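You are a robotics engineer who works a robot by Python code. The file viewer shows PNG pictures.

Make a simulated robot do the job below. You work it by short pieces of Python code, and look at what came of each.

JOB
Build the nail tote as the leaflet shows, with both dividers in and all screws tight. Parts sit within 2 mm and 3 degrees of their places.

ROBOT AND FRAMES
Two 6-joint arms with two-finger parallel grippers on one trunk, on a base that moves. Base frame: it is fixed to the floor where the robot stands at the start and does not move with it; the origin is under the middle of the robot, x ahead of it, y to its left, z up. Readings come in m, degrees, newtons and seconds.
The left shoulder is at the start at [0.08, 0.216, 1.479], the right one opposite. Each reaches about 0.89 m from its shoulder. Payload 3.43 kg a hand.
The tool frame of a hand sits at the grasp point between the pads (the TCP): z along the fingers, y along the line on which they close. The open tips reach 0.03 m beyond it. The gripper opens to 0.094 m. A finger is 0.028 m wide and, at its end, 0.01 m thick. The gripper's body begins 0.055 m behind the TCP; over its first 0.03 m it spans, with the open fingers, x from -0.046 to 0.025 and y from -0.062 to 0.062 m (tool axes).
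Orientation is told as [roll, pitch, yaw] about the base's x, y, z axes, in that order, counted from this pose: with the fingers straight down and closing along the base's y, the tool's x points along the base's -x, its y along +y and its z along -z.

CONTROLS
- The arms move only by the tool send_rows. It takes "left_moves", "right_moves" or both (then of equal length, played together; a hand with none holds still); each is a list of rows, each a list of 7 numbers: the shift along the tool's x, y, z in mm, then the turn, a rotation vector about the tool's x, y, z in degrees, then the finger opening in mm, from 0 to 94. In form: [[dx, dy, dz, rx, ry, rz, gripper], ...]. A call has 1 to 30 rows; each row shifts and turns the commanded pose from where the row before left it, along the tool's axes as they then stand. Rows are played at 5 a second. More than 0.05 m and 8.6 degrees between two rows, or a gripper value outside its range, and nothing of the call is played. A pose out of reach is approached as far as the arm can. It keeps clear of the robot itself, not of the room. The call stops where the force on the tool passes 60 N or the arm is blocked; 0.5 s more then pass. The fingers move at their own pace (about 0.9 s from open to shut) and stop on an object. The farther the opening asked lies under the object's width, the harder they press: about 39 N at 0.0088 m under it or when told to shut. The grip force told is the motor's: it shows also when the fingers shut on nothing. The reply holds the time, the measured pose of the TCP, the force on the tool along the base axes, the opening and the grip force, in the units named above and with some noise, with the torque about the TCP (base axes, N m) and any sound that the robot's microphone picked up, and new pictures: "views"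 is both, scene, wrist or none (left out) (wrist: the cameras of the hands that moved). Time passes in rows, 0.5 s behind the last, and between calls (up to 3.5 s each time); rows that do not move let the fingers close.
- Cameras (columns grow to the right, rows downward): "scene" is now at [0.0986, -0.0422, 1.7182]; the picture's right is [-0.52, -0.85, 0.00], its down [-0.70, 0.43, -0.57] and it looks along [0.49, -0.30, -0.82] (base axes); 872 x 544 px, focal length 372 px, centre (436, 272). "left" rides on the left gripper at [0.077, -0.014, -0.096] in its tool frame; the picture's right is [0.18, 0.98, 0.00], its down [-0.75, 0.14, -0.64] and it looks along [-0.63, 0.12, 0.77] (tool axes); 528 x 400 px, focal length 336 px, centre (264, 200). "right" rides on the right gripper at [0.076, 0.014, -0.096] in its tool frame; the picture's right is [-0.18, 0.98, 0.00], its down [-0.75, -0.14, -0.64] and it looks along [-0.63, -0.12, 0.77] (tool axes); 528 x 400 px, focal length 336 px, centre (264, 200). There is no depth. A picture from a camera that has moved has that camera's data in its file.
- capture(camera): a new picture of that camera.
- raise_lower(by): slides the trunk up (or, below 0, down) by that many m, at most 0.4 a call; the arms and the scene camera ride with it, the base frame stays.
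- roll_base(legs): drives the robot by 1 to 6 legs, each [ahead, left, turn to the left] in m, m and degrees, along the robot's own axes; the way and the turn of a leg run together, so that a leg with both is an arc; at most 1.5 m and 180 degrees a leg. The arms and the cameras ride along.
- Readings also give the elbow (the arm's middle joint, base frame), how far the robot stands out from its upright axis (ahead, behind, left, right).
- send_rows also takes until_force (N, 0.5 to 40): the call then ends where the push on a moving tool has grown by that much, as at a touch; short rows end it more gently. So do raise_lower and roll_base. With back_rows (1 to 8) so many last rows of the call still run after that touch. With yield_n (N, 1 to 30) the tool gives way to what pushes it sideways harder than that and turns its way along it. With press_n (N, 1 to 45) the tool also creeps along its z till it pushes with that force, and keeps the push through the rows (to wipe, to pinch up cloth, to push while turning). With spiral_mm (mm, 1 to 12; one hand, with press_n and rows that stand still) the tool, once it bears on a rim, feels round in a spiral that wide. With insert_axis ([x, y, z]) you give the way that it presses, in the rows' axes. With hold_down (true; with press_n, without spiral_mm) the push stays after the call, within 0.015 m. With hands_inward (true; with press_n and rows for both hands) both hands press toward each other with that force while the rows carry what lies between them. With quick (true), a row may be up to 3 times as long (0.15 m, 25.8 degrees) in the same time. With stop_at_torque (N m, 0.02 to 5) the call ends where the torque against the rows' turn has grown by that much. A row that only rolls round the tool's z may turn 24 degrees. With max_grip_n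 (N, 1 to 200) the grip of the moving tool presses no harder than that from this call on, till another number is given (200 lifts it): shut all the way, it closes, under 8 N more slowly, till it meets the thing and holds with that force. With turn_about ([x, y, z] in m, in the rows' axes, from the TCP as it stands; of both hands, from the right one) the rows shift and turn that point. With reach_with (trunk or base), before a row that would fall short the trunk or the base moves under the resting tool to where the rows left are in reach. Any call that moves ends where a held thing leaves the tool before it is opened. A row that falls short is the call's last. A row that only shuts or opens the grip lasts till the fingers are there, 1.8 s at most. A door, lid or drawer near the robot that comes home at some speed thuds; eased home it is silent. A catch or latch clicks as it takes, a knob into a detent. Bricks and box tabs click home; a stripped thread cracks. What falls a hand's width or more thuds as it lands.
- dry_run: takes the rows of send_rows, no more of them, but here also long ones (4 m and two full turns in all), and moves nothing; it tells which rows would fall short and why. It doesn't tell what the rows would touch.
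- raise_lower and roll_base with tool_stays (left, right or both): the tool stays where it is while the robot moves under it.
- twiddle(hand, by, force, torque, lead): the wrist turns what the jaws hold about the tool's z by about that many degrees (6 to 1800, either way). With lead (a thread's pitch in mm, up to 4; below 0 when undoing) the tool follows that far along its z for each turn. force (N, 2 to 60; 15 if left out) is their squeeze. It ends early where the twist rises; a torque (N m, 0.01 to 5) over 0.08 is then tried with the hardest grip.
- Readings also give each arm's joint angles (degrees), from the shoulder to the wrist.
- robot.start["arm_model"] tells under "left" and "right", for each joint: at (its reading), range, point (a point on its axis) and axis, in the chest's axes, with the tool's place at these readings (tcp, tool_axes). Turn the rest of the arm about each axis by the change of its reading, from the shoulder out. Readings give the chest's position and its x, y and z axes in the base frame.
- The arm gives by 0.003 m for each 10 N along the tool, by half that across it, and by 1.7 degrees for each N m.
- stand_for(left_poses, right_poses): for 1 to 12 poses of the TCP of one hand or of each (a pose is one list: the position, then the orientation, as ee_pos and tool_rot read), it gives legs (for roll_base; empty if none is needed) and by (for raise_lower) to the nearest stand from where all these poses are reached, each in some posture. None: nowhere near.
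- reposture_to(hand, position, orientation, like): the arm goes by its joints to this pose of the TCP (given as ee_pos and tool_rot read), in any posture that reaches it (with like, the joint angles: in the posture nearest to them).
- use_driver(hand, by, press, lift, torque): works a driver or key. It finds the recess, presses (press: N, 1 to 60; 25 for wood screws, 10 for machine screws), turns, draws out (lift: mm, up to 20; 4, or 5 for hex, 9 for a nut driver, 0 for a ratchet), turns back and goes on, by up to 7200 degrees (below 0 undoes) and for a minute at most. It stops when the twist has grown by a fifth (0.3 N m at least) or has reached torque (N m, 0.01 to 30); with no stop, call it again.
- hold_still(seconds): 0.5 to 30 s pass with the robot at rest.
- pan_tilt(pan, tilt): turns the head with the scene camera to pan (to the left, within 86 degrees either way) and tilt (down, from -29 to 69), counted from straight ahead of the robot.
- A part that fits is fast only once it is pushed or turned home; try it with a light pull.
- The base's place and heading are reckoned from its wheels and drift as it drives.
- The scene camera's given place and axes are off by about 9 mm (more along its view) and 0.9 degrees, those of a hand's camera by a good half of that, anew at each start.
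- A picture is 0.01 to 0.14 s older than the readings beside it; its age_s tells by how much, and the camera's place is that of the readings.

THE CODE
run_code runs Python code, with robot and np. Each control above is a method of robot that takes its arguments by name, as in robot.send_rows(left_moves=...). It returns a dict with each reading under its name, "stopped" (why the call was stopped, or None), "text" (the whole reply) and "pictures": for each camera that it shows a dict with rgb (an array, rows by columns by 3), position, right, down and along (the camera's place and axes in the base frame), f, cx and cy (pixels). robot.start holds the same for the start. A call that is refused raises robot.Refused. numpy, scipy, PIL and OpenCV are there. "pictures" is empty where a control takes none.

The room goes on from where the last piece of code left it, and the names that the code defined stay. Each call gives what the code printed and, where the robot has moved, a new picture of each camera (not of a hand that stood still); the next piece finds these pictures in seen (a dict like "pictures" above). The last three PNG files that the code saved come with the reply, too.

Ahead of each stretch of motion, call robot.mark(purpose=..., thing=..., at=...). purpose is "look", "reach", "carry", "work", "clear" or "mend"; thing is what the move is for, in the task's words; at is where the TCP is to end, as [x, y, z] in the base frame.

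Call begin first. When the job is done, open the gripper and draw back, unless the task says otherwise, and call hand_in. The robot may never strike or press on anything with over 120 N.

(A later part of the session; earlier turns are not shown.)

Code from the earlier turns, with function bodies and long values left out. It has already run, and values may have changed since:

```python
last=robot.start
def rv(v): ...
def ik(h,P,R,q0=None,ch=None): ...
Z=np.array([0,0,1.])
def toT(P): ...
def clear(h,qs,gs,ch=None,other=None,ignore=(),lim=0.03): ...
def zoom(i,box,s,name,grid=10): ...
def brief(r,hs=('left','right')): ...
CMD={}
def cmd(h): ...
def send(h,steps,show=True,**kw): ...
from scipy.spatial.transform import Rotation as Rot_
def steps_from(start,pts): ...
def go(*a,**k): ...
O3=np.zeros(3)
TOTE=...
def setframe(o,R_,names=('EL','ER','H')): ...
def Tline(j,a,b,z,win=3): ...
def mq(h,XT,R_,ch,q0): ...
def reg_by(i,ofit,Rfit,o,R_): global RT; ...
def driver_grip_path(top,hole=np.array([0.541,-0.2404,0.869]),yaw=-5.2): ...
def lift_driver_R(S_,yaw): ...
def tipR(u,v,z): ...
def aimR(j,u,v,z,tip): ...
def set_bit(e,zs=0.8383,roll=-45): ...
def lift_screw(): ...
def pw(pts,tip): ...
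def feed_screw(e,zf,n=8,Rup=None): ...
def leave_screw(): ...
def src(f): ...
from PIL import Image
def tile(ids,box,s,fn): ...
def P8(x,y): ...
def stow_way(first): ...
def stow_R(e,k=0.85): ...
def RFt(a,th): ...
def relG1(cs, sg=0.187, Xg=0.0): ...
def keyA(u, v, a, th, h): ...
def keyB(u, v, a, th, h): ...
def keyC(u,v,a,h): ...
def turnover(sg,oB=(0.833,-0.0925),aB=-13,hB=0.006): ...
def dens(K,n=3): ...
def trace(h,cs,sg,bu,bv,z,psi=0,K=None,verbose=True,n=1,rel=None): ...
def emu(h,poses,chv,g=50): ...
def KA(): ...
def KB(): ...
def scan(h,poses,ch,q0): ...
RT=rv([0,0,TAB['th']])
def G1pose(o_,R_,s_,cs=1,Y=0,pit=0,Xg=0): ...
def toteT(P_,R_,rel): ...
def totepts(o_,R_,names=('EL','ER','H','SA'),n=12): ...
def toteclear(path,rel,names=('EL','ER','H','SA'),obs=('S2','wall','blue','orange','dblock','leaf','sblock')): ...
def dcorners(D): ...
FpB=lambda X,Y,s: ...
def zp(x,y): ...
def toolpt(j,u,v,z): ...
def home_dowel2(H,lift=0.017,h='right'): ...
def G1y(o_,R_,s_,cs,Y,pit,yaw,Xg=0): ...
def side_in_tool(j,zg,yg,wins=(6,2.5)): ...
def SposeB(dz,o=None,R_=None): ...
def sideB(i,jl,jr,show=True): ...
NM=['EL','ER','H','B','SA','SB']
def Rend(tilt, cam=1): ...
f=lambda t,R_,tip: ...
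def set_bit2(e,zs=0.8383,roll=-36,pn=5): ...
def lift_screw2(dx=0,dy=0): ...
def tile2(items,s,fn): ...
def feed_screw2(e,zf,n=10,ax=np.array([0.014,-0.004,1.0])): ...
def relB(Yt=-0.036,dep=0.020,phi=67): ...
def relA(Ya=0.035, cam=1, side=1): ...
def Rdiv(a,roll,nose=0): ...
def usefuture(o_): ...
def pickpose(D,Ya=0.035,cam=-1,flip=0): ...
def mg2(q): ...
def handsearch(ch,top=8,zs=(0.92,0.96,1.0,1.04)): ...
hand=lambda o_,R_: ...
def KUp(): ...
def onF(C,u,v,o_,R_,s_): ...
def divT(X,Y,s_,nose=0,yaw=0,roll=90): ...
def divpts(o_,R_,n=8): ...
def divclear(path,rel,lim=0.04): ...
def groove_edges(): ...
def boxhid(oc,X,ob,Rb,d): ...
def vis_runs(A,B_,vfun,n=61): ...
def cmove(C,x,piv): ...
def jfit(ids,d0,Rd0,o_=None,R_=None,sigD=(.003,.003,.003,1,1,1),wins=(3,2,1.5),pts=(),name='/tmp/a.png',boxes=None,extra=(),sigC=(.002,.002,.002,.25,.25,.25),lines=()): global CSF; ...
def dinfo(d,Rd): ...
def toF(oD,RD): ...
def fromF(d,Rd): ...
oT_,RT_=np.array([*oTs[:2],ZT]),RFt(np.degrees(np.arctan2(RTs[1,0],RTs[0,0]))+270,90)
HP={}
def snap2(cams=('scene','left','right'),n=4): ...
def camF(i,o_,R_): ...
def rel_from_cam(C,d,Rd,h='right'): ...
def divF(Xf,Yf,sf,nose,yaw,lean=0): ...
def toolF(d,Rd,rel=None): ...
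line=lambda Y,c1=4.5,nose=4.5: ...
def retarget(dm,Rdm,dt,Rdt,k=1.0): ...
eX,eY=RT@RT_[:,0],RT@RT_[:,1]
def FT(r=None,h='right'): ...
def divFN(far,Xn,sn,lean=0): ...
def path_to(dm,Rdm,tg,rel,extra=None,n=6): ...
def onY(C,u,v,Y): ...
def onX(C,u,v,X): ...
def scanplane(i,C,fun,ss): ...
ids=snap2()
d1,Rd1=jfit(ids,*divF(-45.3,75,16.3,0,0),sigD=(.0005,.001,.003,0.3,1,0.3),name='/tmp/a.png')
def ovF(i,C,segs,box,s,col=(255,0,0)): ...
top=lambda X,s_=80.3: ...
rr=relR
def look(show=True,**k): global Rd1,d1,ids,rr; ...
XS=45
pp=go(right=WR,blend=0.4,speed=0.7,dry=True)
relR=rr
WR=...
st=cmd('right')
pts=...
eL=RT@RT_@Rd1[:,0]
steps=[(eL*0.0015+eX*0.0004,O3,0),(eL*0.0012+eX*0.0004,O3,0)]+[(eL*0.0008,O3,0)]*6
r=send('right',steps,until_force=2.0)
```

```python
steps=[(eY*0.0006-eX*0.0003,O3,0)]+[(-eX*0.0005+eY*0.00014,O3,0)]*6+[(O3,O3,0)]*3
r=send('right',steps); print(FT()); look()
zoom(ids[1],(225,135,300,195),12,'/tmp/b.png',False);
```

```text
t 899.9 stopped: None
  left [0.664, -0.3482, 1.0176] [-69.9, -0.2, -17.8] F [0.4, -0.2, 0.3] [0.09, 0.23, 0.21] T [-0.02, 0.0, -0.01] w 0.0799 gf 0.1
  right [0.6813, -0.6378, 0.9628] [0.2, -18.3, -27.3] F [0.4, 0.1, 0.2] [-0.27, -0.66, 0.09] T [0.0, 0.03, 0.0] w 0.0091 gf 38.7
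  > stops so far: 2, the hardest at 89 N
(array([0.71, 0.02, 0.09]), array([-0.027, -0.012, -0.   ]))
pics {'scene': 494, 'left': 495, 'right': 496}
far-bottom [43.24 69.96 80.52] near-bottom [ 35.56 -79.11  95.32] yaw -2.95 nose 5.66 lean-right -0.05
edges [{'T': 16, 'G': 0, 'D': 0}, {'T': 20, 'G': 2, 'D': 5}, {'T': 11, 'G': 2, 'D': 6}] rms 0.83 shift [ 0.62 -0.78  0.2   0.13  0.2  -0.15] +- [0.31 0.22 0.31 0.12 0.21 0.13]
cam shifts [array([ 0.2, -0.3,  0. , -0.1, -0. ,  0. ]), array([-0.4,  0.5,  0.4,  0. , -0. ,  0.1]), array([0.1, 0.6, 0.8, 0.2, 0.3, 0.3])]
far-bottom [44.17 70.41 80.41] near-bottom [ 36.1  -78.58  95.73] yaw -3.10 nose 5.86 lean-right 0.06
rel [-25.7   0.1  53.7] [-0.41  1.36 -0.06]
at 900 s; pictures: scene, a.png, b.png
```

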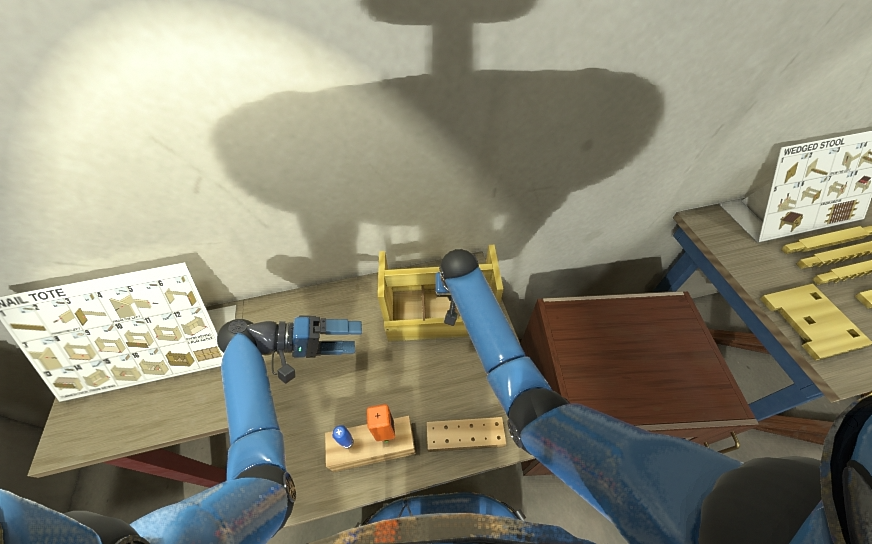

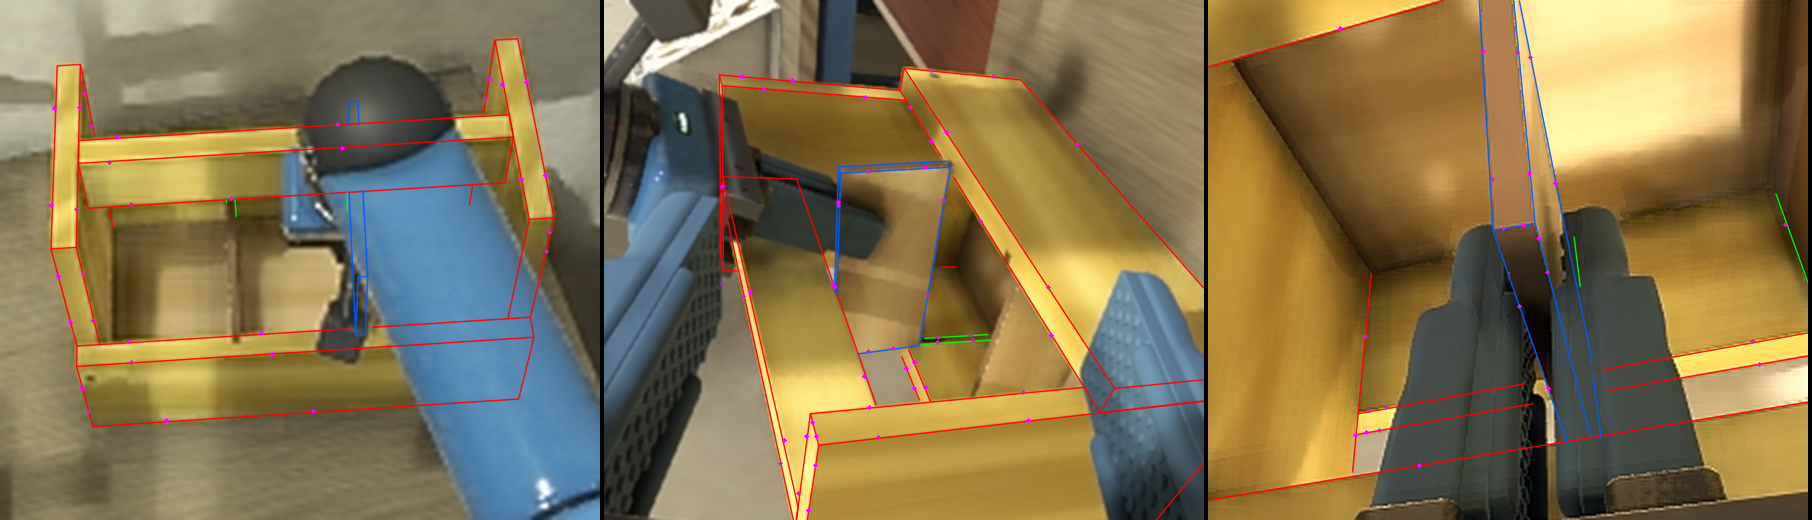

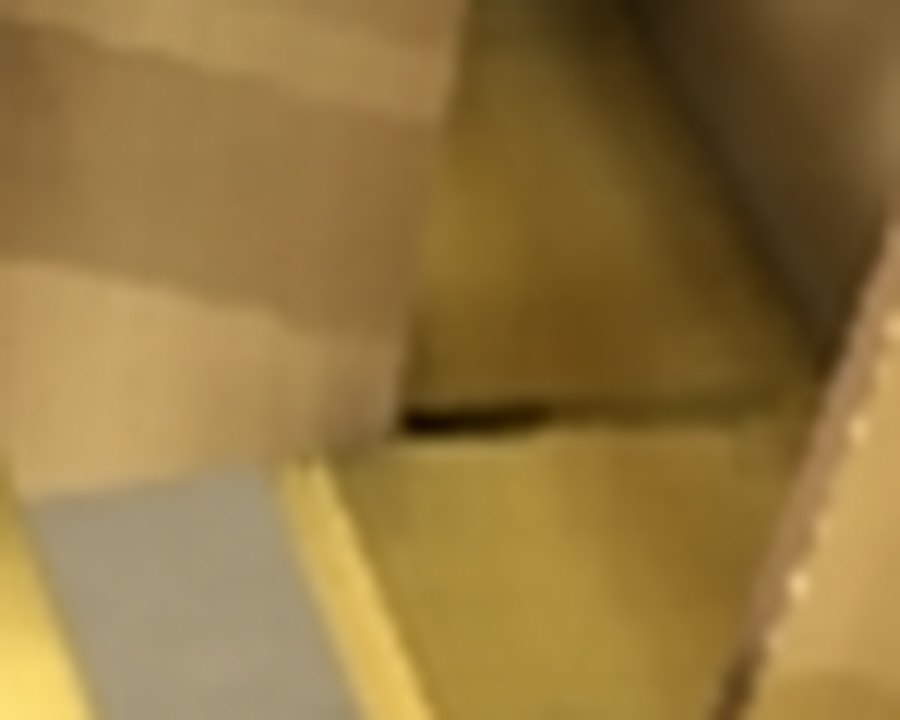

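```python
tg=[(divFN((44.7,73.4,80.9),38.0,94.9,0.1),2),(divFN((45.3,75.4,82.5),43.3,92.0,1.2),6)]
steps=path_to(d1,Rd1,tg,rr); print(np.round([RT_.T@RT.T@s_[0]*1e3 for s_ in steps],2))
r=send('right',steps+[(O3,O3,0)]*2); print(FT()); look()
Image.fromarray(np.hstack([zoom(ids[1],(225,135,300,195),11,None,False),zoom(ids[1],(245,55,320,115),11,None,False)])).save('/tmp/b.png')
```

```text
[[ 0.81  1.11 -0.26]
 [ 0.81  1.11 -0.26]
 [ 0.91 -0.09 -0.31]
 [ 0.91 -0.09 -0.31]
 [ 0.91 -0.09 -0.31]
 [ 0.91 -0.08 -0.31]
 [ 0.91 -0.08 -0.32]
 [ 0.91 -0.08 -0.32]]
t 902.0 stopped: None
  left [0.664, -0.3482, 1.0175] [-69.9, -0.2, -17.8] F [-0.4, -0.4, 0.1] [0.11, 0.36, 0.3] T [0.02, 0.01, -0.01] w 0.0799 gf 0.1
  right [0.6801, -0.6455, 0.9591] [1.2, -20.7, -25.6] F [0.3, 0.8, 0.5] [-0.04, 0.07, -0.1] T [0.03, 0.02, 0.0] w 0.0091 gf 39.5
  > stops so far: 2, the hardest at 89 N
(array([-0.05, -0.06, -0.1 ]), array([-0.03 ,  0.019,  0.   ]))
pics {'scene': 497, 'left': 498, 'right': 499}
far-bottom [46.59 75.13 81.65] near-bottom [ 43.21 -74.51  91.48] yaw -1.29 nose 3.76 lean-right 0.68
edges [{'T': 15, 'G': 0, 'D': 0}, {'T': 20, 'G': 2, 'D': 5}, {'T': 10, 'G': 2, 'D': 6}] rms 0.66 shift [-0.04  0.36 -0.45  0.45  0.57  0.71] +- [0.3  0.22 0.32 0.12 0.21 0.14]
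cam shifts [array([ 0.2, -0.2,  0.1, -0.1,  0. , -0. ]), array([-0.3,  0.6,  0.3,  0. ,  0. ,  0.1]), array([0. , 0. , 0.5, 0.1, 0.3, 0.3])]
far-bottom [45.02 74.72 80.51] near-bottom [ 43.53 -74.85  91.8 ] yaw -0.57 nose 4.31 lean-right 1.18
rel [-25.1   0.5  54.3] [-0.23  1.99  0.32]
at 902 s; pictures: scene, right, a.png, b.png
```

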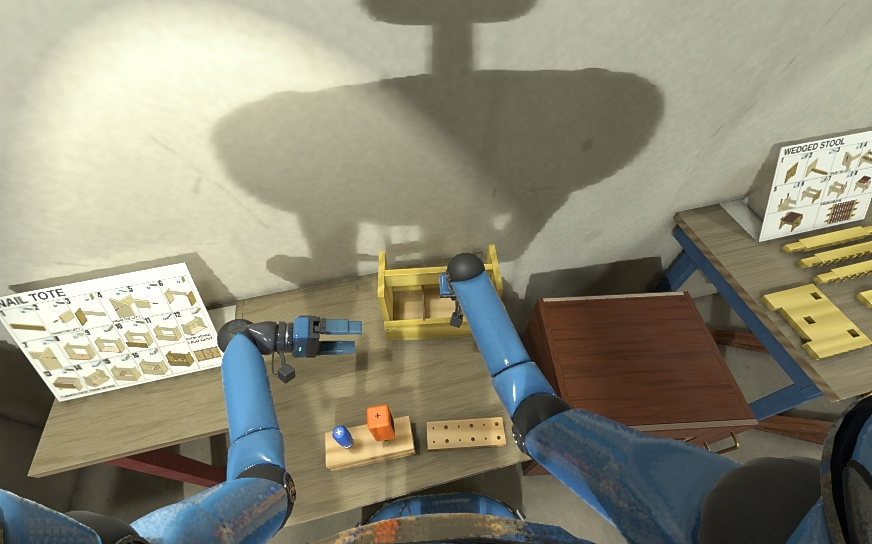

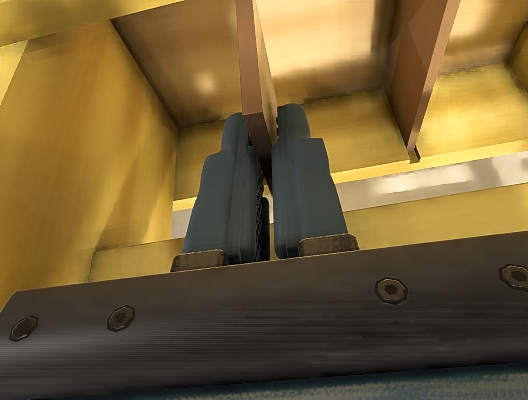

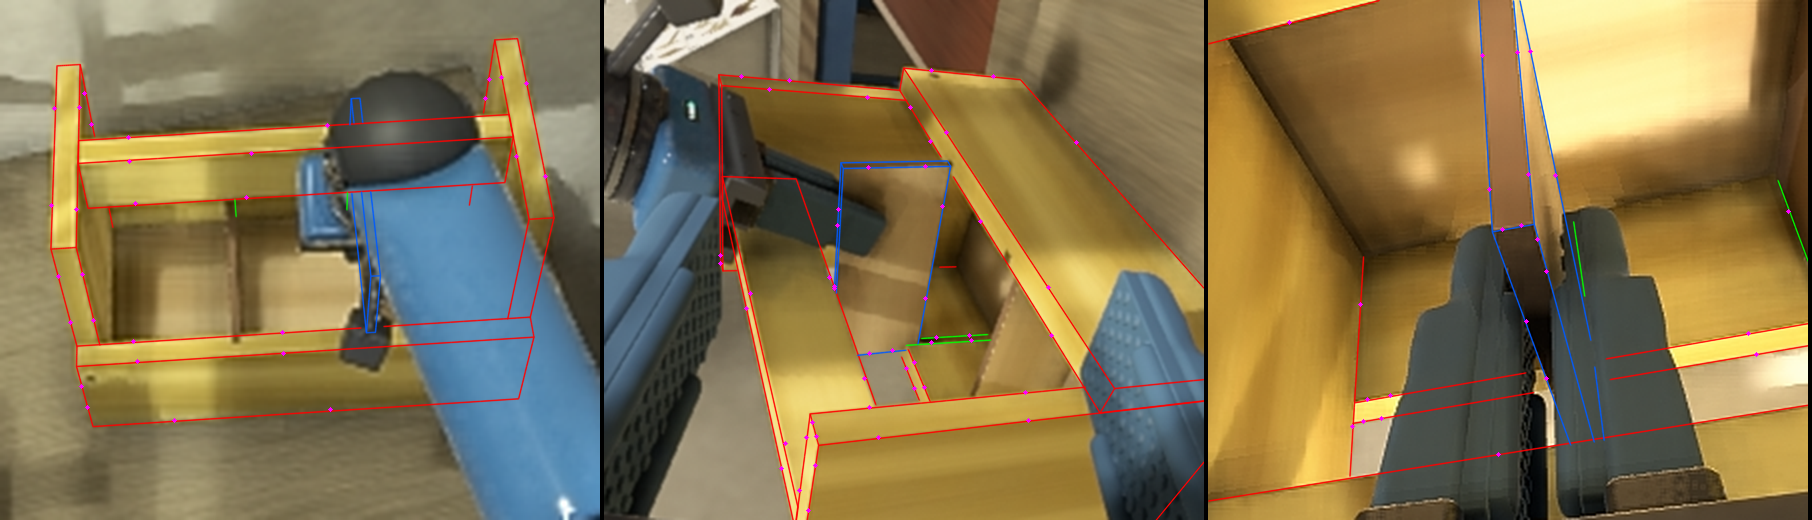

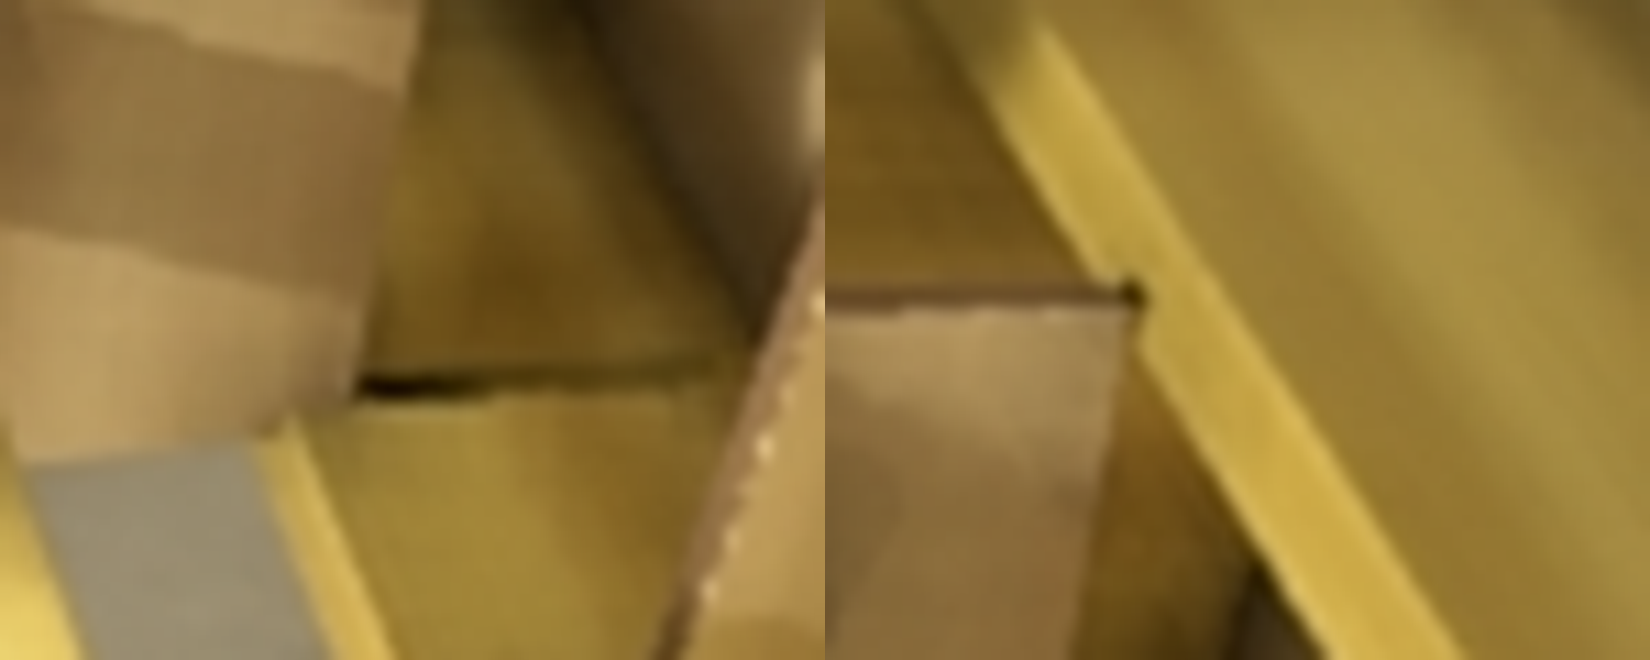

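```python
robot.mark(purpose='work',thing='second divider, near end into its groove',at=[float(x) for x in toolF(*divF(XS,75,82,1,0),rr)[0]])
tg=[(divFN((44.8,75.2,81.2),43.6,90.0,1.2),2),(divFN((44.6,75.6,81.6),45.3,88.4,1.2),5)]
steps=path_to(d1,Rd1,tg,rr)
r=send('right',steps+[(O3,O3,0)]*3); print(FT()); look()
Image.fromarray(np.hstack([zoom(ids[1],(225,135,300,195),11,None,False),zoom(ids[1],(245,55,320,115),11,None,False)])).save('/tmp/b.png')
```

```text
t 904.1 stopped: None
  left [0.6639, -0.3481, 1.0176] [-69.9, -0.2, -17.8] F [0.6, 0.5, 0.2] [0.36, 0.15, -0.35] T [-0.01, -0.01, -0.01] w 0.0799 gf 0.0
  right [0.6797, -0.645, 0.9588] [1.5, -22.7, -25.0] F [-0.5, -0.5, 0.4] [-0.13, -0.1, 0.62] T [-0.03, 0.02, -0.04] w 0.0091 gf 39.2
  > stops so far: 2, the hardest at 89 N
(array([ 0.14, -0.08,  0.62]), array([-0.006, -0.036, -0.04 ]))
pics {'scene': 500, 'left': 501, 'right': 502}
far-bottom [43.66 75.81 83.31] near-bottom [ 43.48 -74.06  89.51] yaw -0.07 nose 2.37 lean-right 1.12
edges [{'T': 15, 'G': 0, 'D': 0}, {'T': 20, 'G': 2, 'D': 6}, {'T': 10, 'G': 2, 'D': 6}] rms 0.69 shift [-0.02 -0.73 -0.98  0.24  0.61 -0.14] +- [0.28 0.23 0.32 0.12 0.21 0.14]
cam shifts [array([ 0.2, -0.2,  0. , -0.1, -0. , -0. ]), array([-0.4,  0.6,  0.3,  0. ,  0. ,  0.1]), array([ 0. , -0.1,  0.1,  0.1,  0.3,  0.4])]
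far-bottom [44.4  75.37 81.54] near-bottom [ 43.89 -74.43  89.33] yaw -0.19 nose 2.98 lean-right 1.36
rel [-24.7  -0.1  54.9] [-0.32  2.65 -0.2 ]
at 904 s; pictures: scene, a.png, b.png
```

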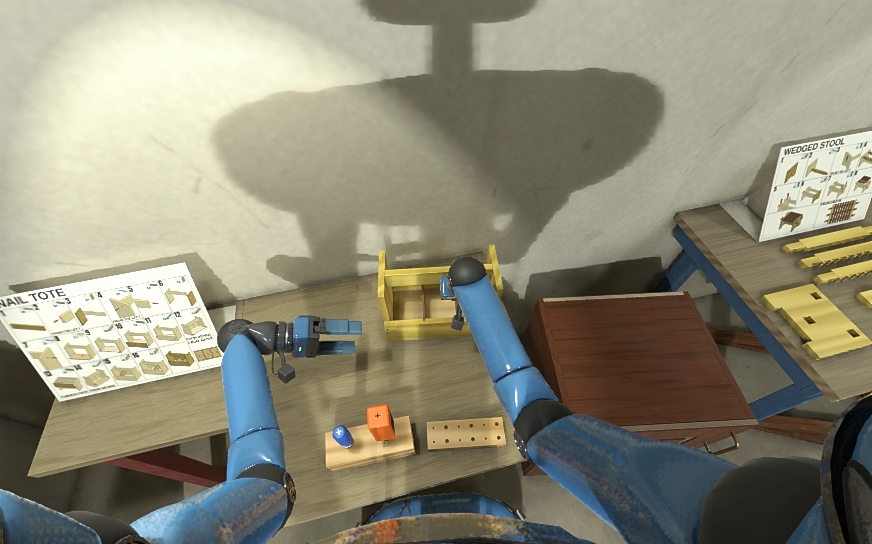

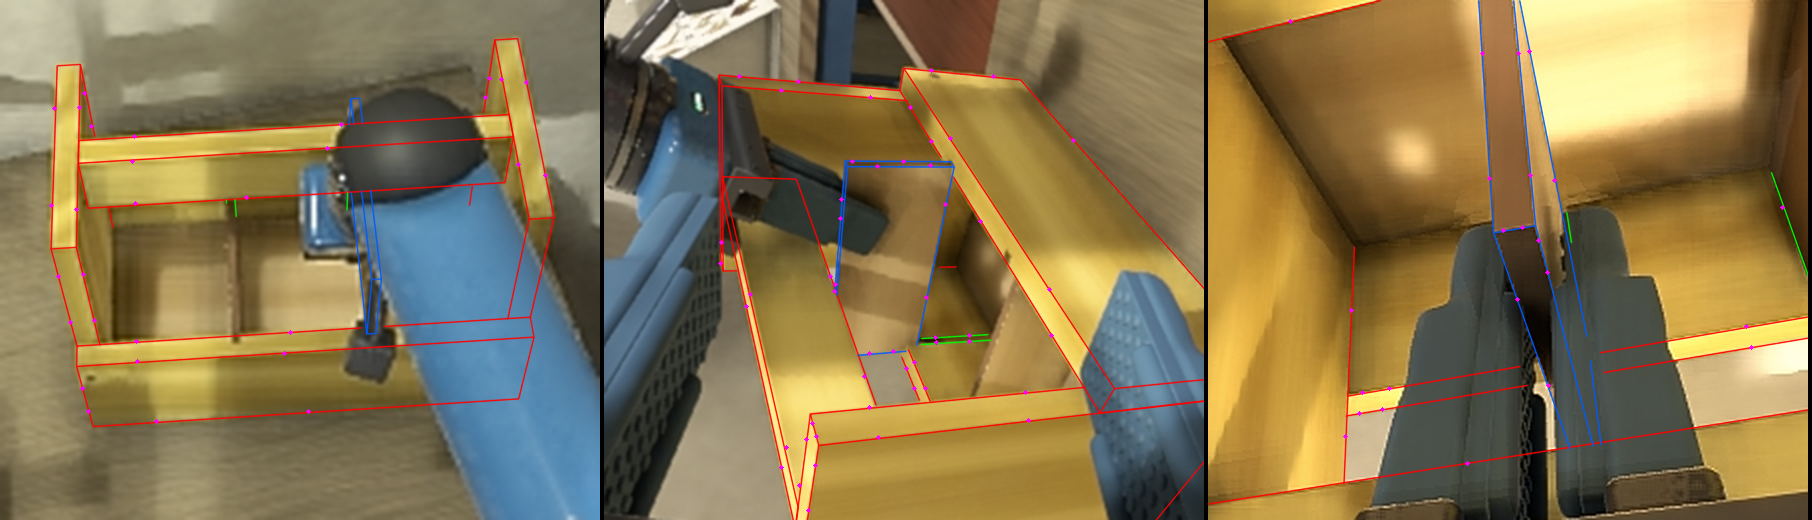

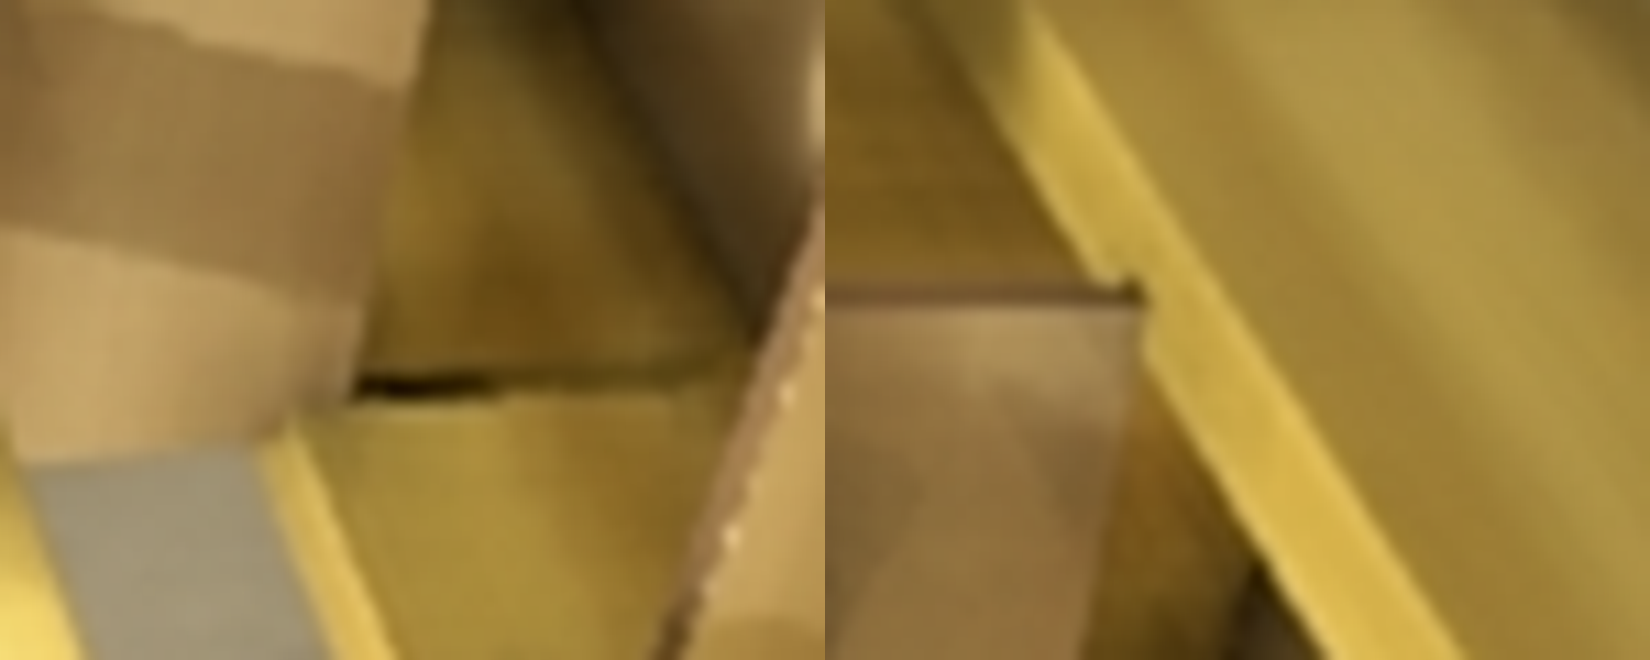

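```python
steps=[(eX*0.0004-Z*0.00022,O3,0)]*5+[(O3,O3,0)]*3
r=send('right',steps); print(FT()); look()
Image.fromarray(np.hstack([zoom(ids[1],(225,135,300,195),11,None,False),zoom(ids[1],(245,55,320,115),11,None,False)])).save('/tmp/b.png')
```

```text
t 905.8 stopped: None
  left [0.6639, -0.348, 1.0176] [-69.9, -0.2, -17.8] F [0.2, 0.3, -1.2] [-0.03, 0.15, -0.08] T [0.03, -0.01, 0.03] w 0.0799 gf 0.0
  right [0.6781, -0.647, 0.9579] [1.7, -22.6, -25.0] F [0.6, 1.0, 2.9] [0.9, 0.67, 3.22] T [0.11, 0.01, 0.0] w 0.0091 gf 39.4
  > stops so far: 2, the hardest at 89 N
(array([-0.98,  0.55,  3.22]), array([-0.054,  0.096,  0.   ]))
pics {'scene': 503, 'left': 504, 'right': 505}
far-bottom [46.45 74.99 80.99] near-bottom [ 45.09 -74.79  88.94] yaw -0.52 nose 3.04 lean-right 1.24
edges [{'T': 15, 'G': 0, 'D': 0}, {'T': 21, 'G': 2, 'D': 6}, {'T': 10, 'G': 2, 'D': 6}] rms 0.69 shift [ 0.36  0.55 -0.15  1.    0.44  0.3 ] +- [0.28 0.22 0.31 0.12 0.21 0.13]
cam shifts [array([ 0.2, -0.2,  0.1, -0.1, -0. , -0. ]), array([-0.3,  0.6,  0.3,  0. ,  0. ,  0.1]), array([-0.3,  0.5,  0.5,  0.1,  0.3,  0.4])]
far-bottom [44.94 75.07 80.29] near-bottom [ 44.39 -74.66  89.38] yaw -0.21 nose 3.47 lean-right 2.26
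rel [-24.1   0.3  55.2] [ 0.38  3.16 -0.3 ]
at 906 s; pictures: scene, a.png, b.png
```

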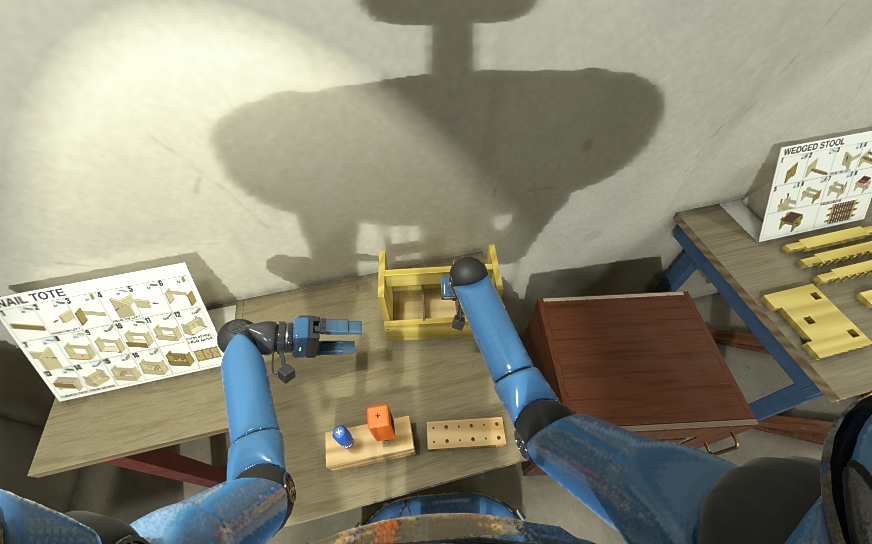

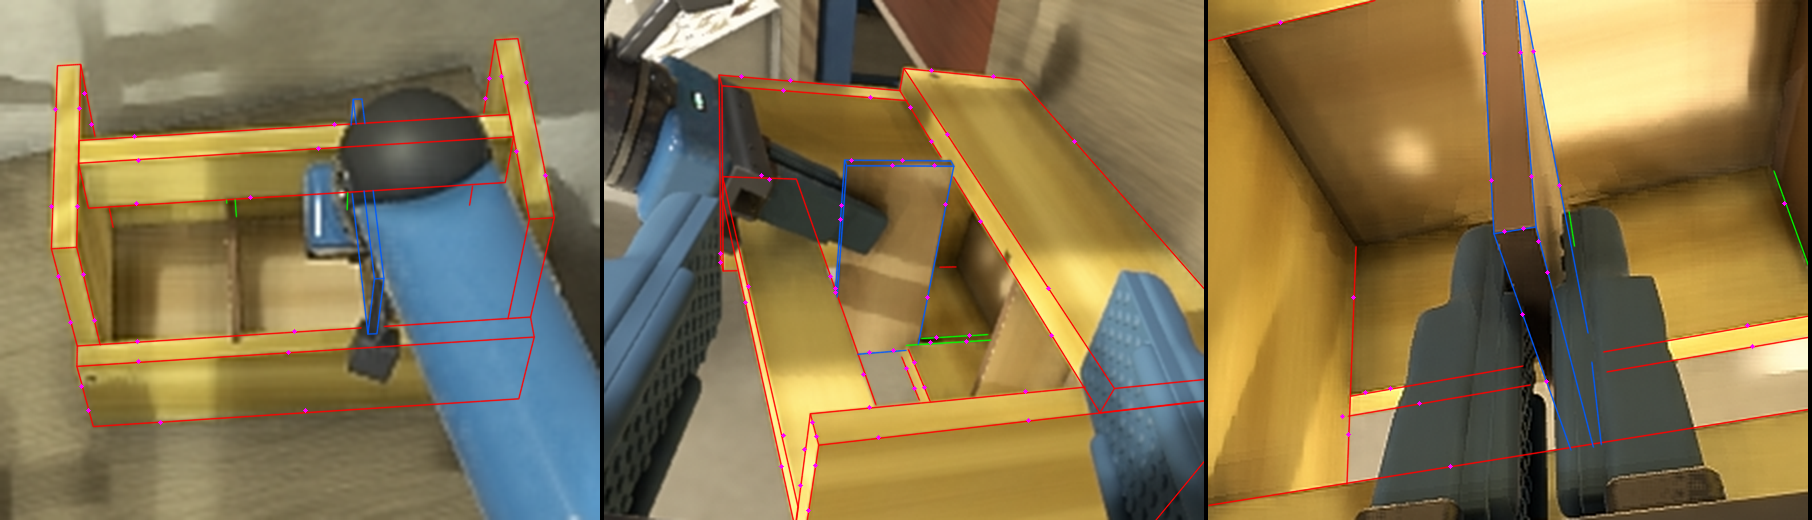

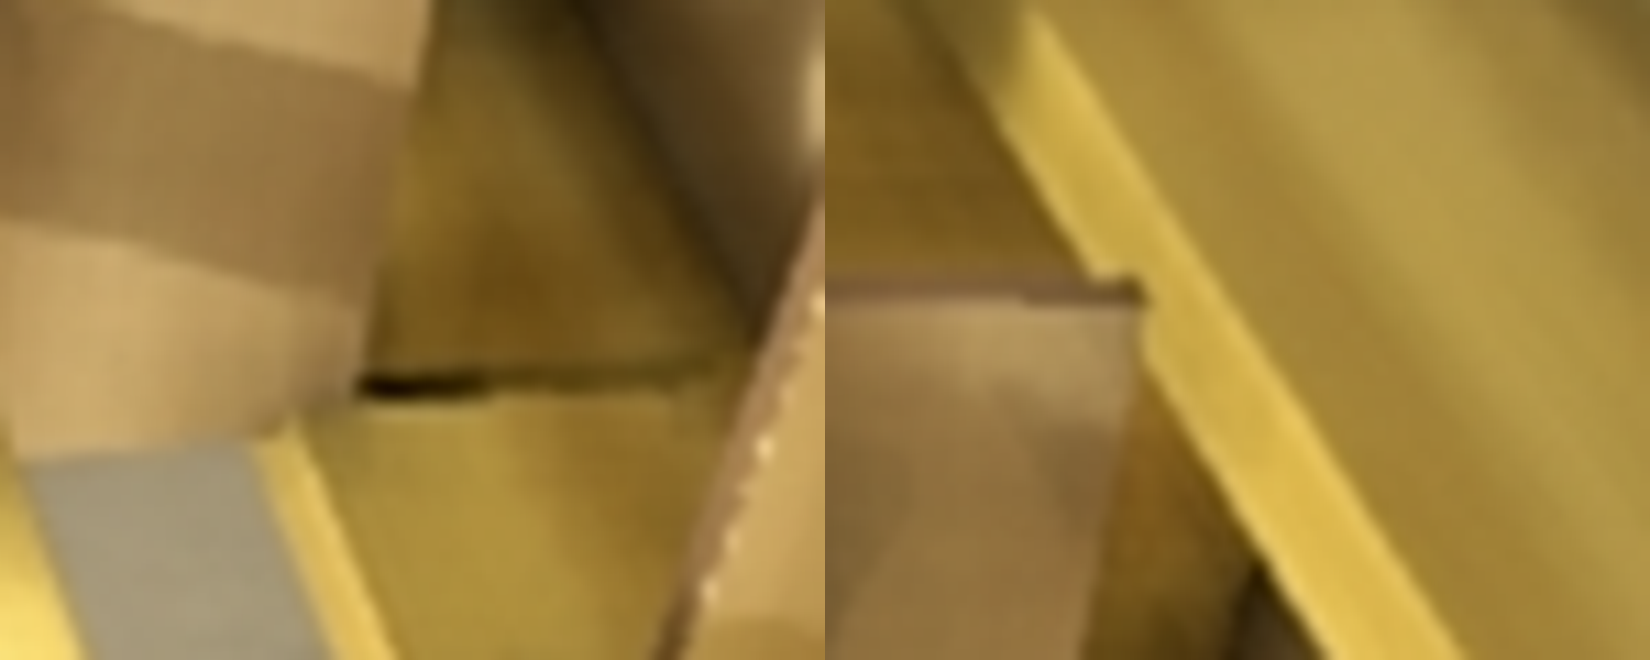

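```python
steps=[(eX*0.00008,-eY*0.25,0)]*4+[(O3,O3,0)]*3
r=send('right',steps); print(FT()); look()
Image.fromarray(np.hstack([zoom(ids[1],(225,135,300,195),11,None,False),zoom(ids[1],(245,55,320,115),11,None,False)])).save('/tmp/b.png')
```

```text
t 907.3 stopped: None
  left [0.664, -0.3482, 1.0175] [-69.9, -0.2, -17.8] F [-0.2, -0.1, 0.8] [0.33, 0.01, 0.08] T [-0.05, -0.04, -0.01] w 0.0799 gf 0.0
  right [0.6789, -0.6474, 0.9568] [0.2, -22.3, -24.4] F [-0.1, 0.2, 0.4] [0.18, 0.3, 0.1] T [0.06, 0.04, 0.0] w 0.0091 gf 38.9
  > stops so far: 2, the hardest at 89 N
(array([-0.35,  0.04,  0.1 ]), array([-0.061,  0.039,  0.   ]))
pics {'scene': 506, 'left': 507, 'right': 508}
far-bottom [48.19 73.8  77.7 ] near-bottom [ 46.62 -75.85  87.8 ] yaw -0.60 nose 3.86 lean-right 0.57
edges [{'T': 15, 'G': 0, 'D': 0}, {'T': 20, 'G': 2, 'D': 6}, {'T': 10, 'G': 3, 'D': 6}] rms 0.79 shift [ 0.68  1.31  0.52  1.33 -0.11  0.87] +- [0.28 0.21 0.31 0.12 0.2  0.14]
cam shifts [array([ 0.1, -0.2, -0. , -0.1, -0. ,  0. ]), array([-0.4,  0.6,  0.3,  0. ,  0. ,  0.1]), array([-0.3,  0.3,  0.8,  0.1,  0.3,  0.3])]
far-bottom [45.01 74.61 78.37] near-bottom [ 45.72 -75.07  88.13] yaw 0.27 nose 3.73 lean-right 1.96
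rel [-24.2   1.3  55.2] [1.42 3.12 0.19]
at 907 s; pictures: scene, a.png, b.png
```

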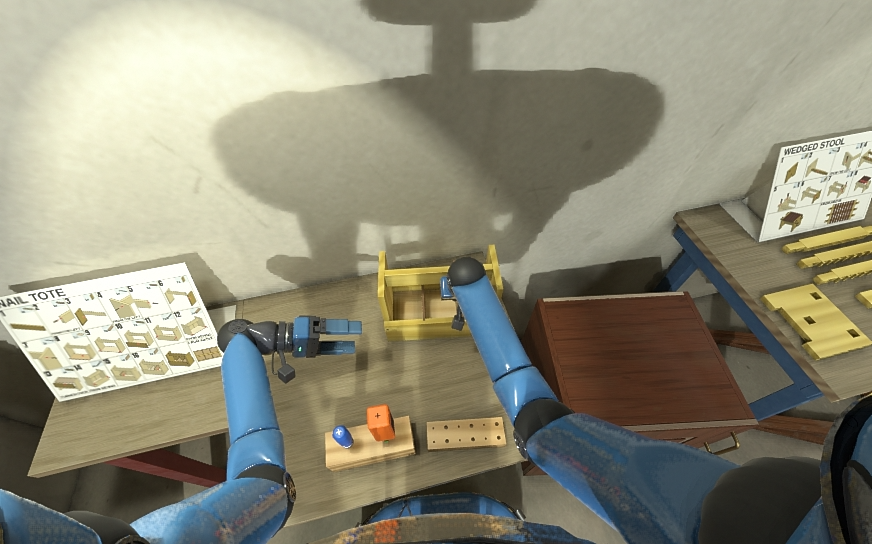

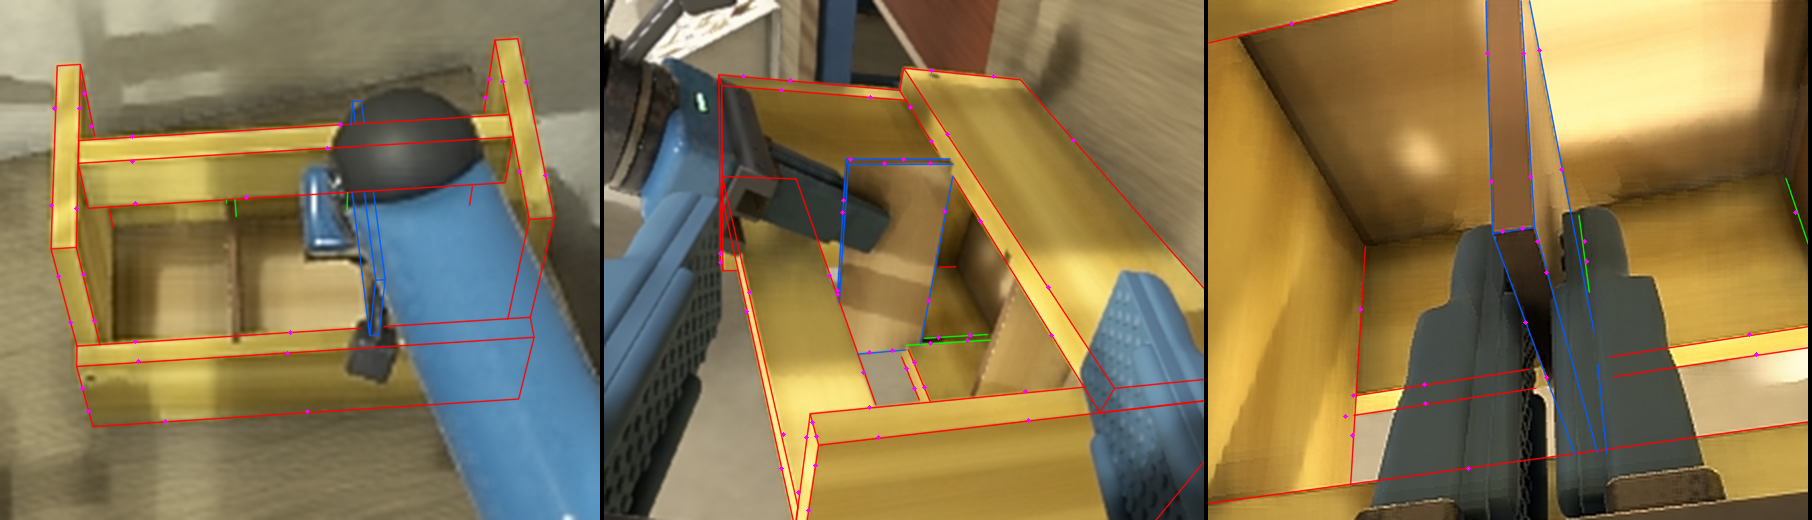

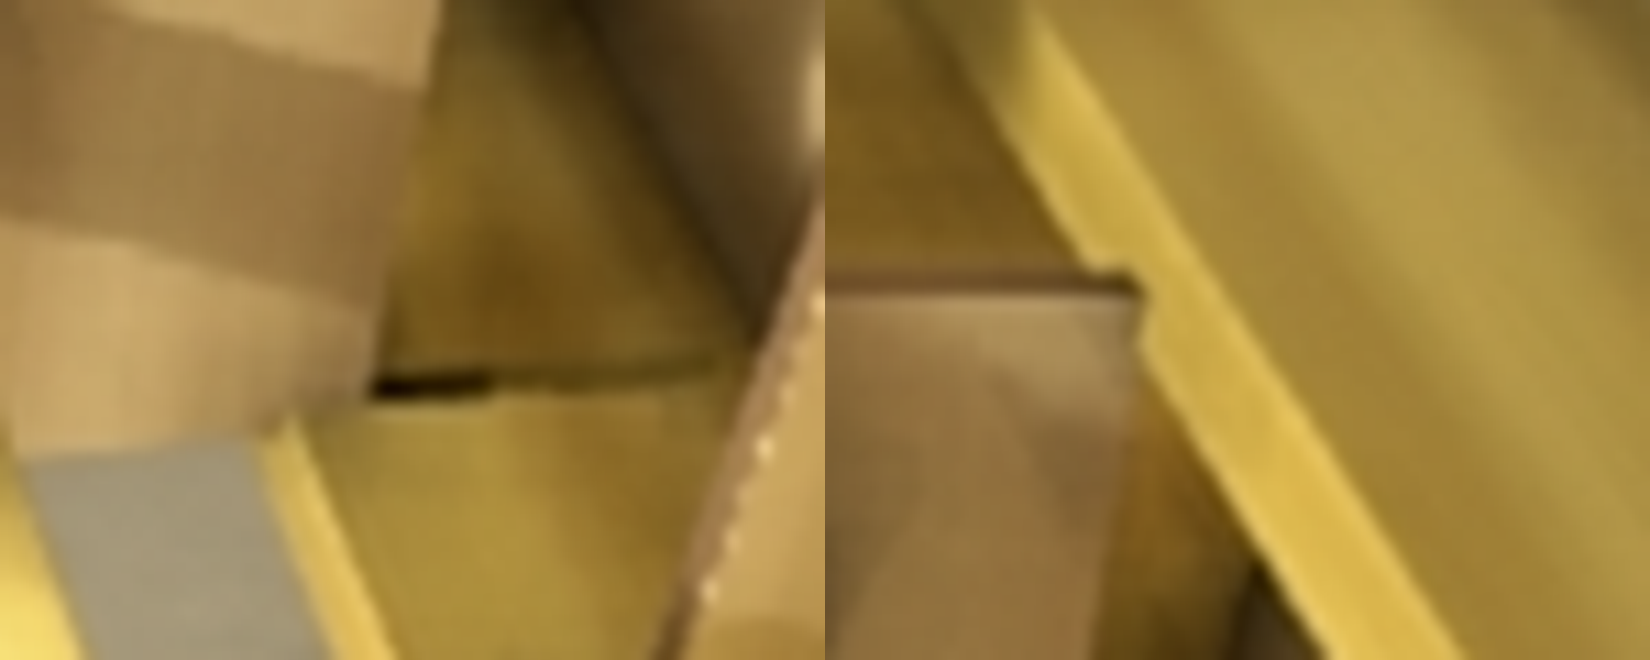

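```python
rn=(np.array([rr[0][0],0.0005,rr[0][2]]),relB()[1]@rv([-0.2,3.12,0.3]))
P_,R_=toolF(*divF(45,75,15,0,0),rn); q=ik('right',P_,R_,np.array(last['right_joint angles'])); print(q.round(0),clear('right',[q],[9],lim=0.03),clear('right',[q],[28],lim=0.03))
B=np.array([[0.014,0,0.03],[0.014,0,0.0],[0.014,0,-0.02],[0.016,0,-0.04],[0.025,0,-0.055],[0.025,0,-0.085],[-0.046,0,-0.055]]); print([tuple((RT_.T@(toT(P_+R_@b)-oT_)*1e3).round(0)[1:].tolist()) for b in B])
Pm,Rm=toolF(d1,Rd1,rr); dn,Rdn=toF(*toteT(Pm,Rm,rn)); dinfo(dn,Rdn)
Pc,Rc=cmd('right'); print('cmd-meas',(RT_.T@RT.T@(Pc-Pm)*1e3).round(1))
```

```text
[-17.  19.   0.  61.  -9. -55.  21.] {'f_EL': (0.027, 'body', 0), 'f_H': (0.025, 'body', 0), 'f_SA': (0.009, 'fingerb', 0)} {'f_EL': (0.027, 'body', 0), 'f_H': (0.025, 'body', 0), 'f_SA': (0.009, 'fingerb', 0)}
[(-45.0, 53.0), (-59.0, 80.0), (-67.0, 98.0), (-78.0, 115.0), (-93.0, 124.0), (-106.0, 151.0), (-29.0, 156.0)]
far-bottom [46.65 74.61 78.34] near-bottom [ 47.53 -75.07  88.11] yaw 0.34 nose 3.73 lean-right 0.34
cmd-meas [ 0.  -0.8  0.3]
at 907 s; pictures: none, as the robot has not moved
```

```python
tg=[(divFN((45.4,74.9,75.5),45.6,78,0.1),3),(divFN((45.1,74.9,71),45.2,71.4,0),2),(divFN((45.1,74.9,22),45.2,22.2,0),10),(divFN((45.1,74.9,12.5),45.2,12.7,0),6)]
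steps=path_to(dn,Rdn,tg,rn)
robot.mark(purpose='work',thing='second divider, down its grooves',at=[float(x) for x in P_])
r=send('right',steps,until_force=6); print(FT())
ids=snap2(); d0,Rd0=toF(*toteT(*HP[ids[2]],rn)); dinfo(d0,Rd0)
d1,Rd1=jfit(ids,d0,Rd0,extra=[TOTE['D1']]); dinfo(d1,Rd1)
bx=(240,95,325,190)
Image.fromarray(np.hstack([ovF(ids[1],CSF[1],[],bx,8),ovF(ids[1],CSF[1],top(45)+top(-45),bx,8)])).save('/tmp/b.png')
```

```text
t 911.7 stopped: None
  left [0.6635, -0.3479, 1.0178] [-69.9, -0.2, -17.8] F [0.2, 0.2, -0.5]  T [0.01, 0.0, -0.02] w 0.0799 gf 0.1
  right [0.6754, -0.6441, 0.8864] [0.0, -26.0, -24.7] F [-1.4, 1.4, 4.3]  T [0.12, 0.07, -0.02] w 0.0091 gf 38.9
  > stops so far: 2, the hardest at 89 N
(array([-0.71, -1.85,  4.3 ]), array([-0.113,  0.081, -0.02 ]))
pics {'scene': 509, 'left': 510, 'right': 511}
far-bottom [46.96 74.65 14.3 ] near-bottom [ 45.92 -75.35  14.68] yaw -0.40 nose 0.15 lean-right -0.25
edges [{'T': 17, 'G': 0, 'D': 0}, {'T': 22, 'G': 1, 'D': 2}, {'T': 3, 'G': 1, 'D': 0}] rms 1.03 shift [ 0.   -0.26  0.09  0.28  0.16  0.08] +- [3.   2.66 1.46 1.   0.73 0.93]
cam shifts [array([ 0.1,  0.1, -0.2, -0.1, -0. ,  0. ]), array([-0.1,  1.1,  0.6, -0. ,  0. ,  0.1]), array([-1.3,  0.5,  0.7, -0.1,  0.1,  0.1])]
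far-bottom [46.96 74.55 14.18] near-bottom [ 46.13 -75.44  14.99] yaw -0.32 nose 0.31 lean-right 0.03
at 912 s; pictures: scene, right, a.png, b.png
```

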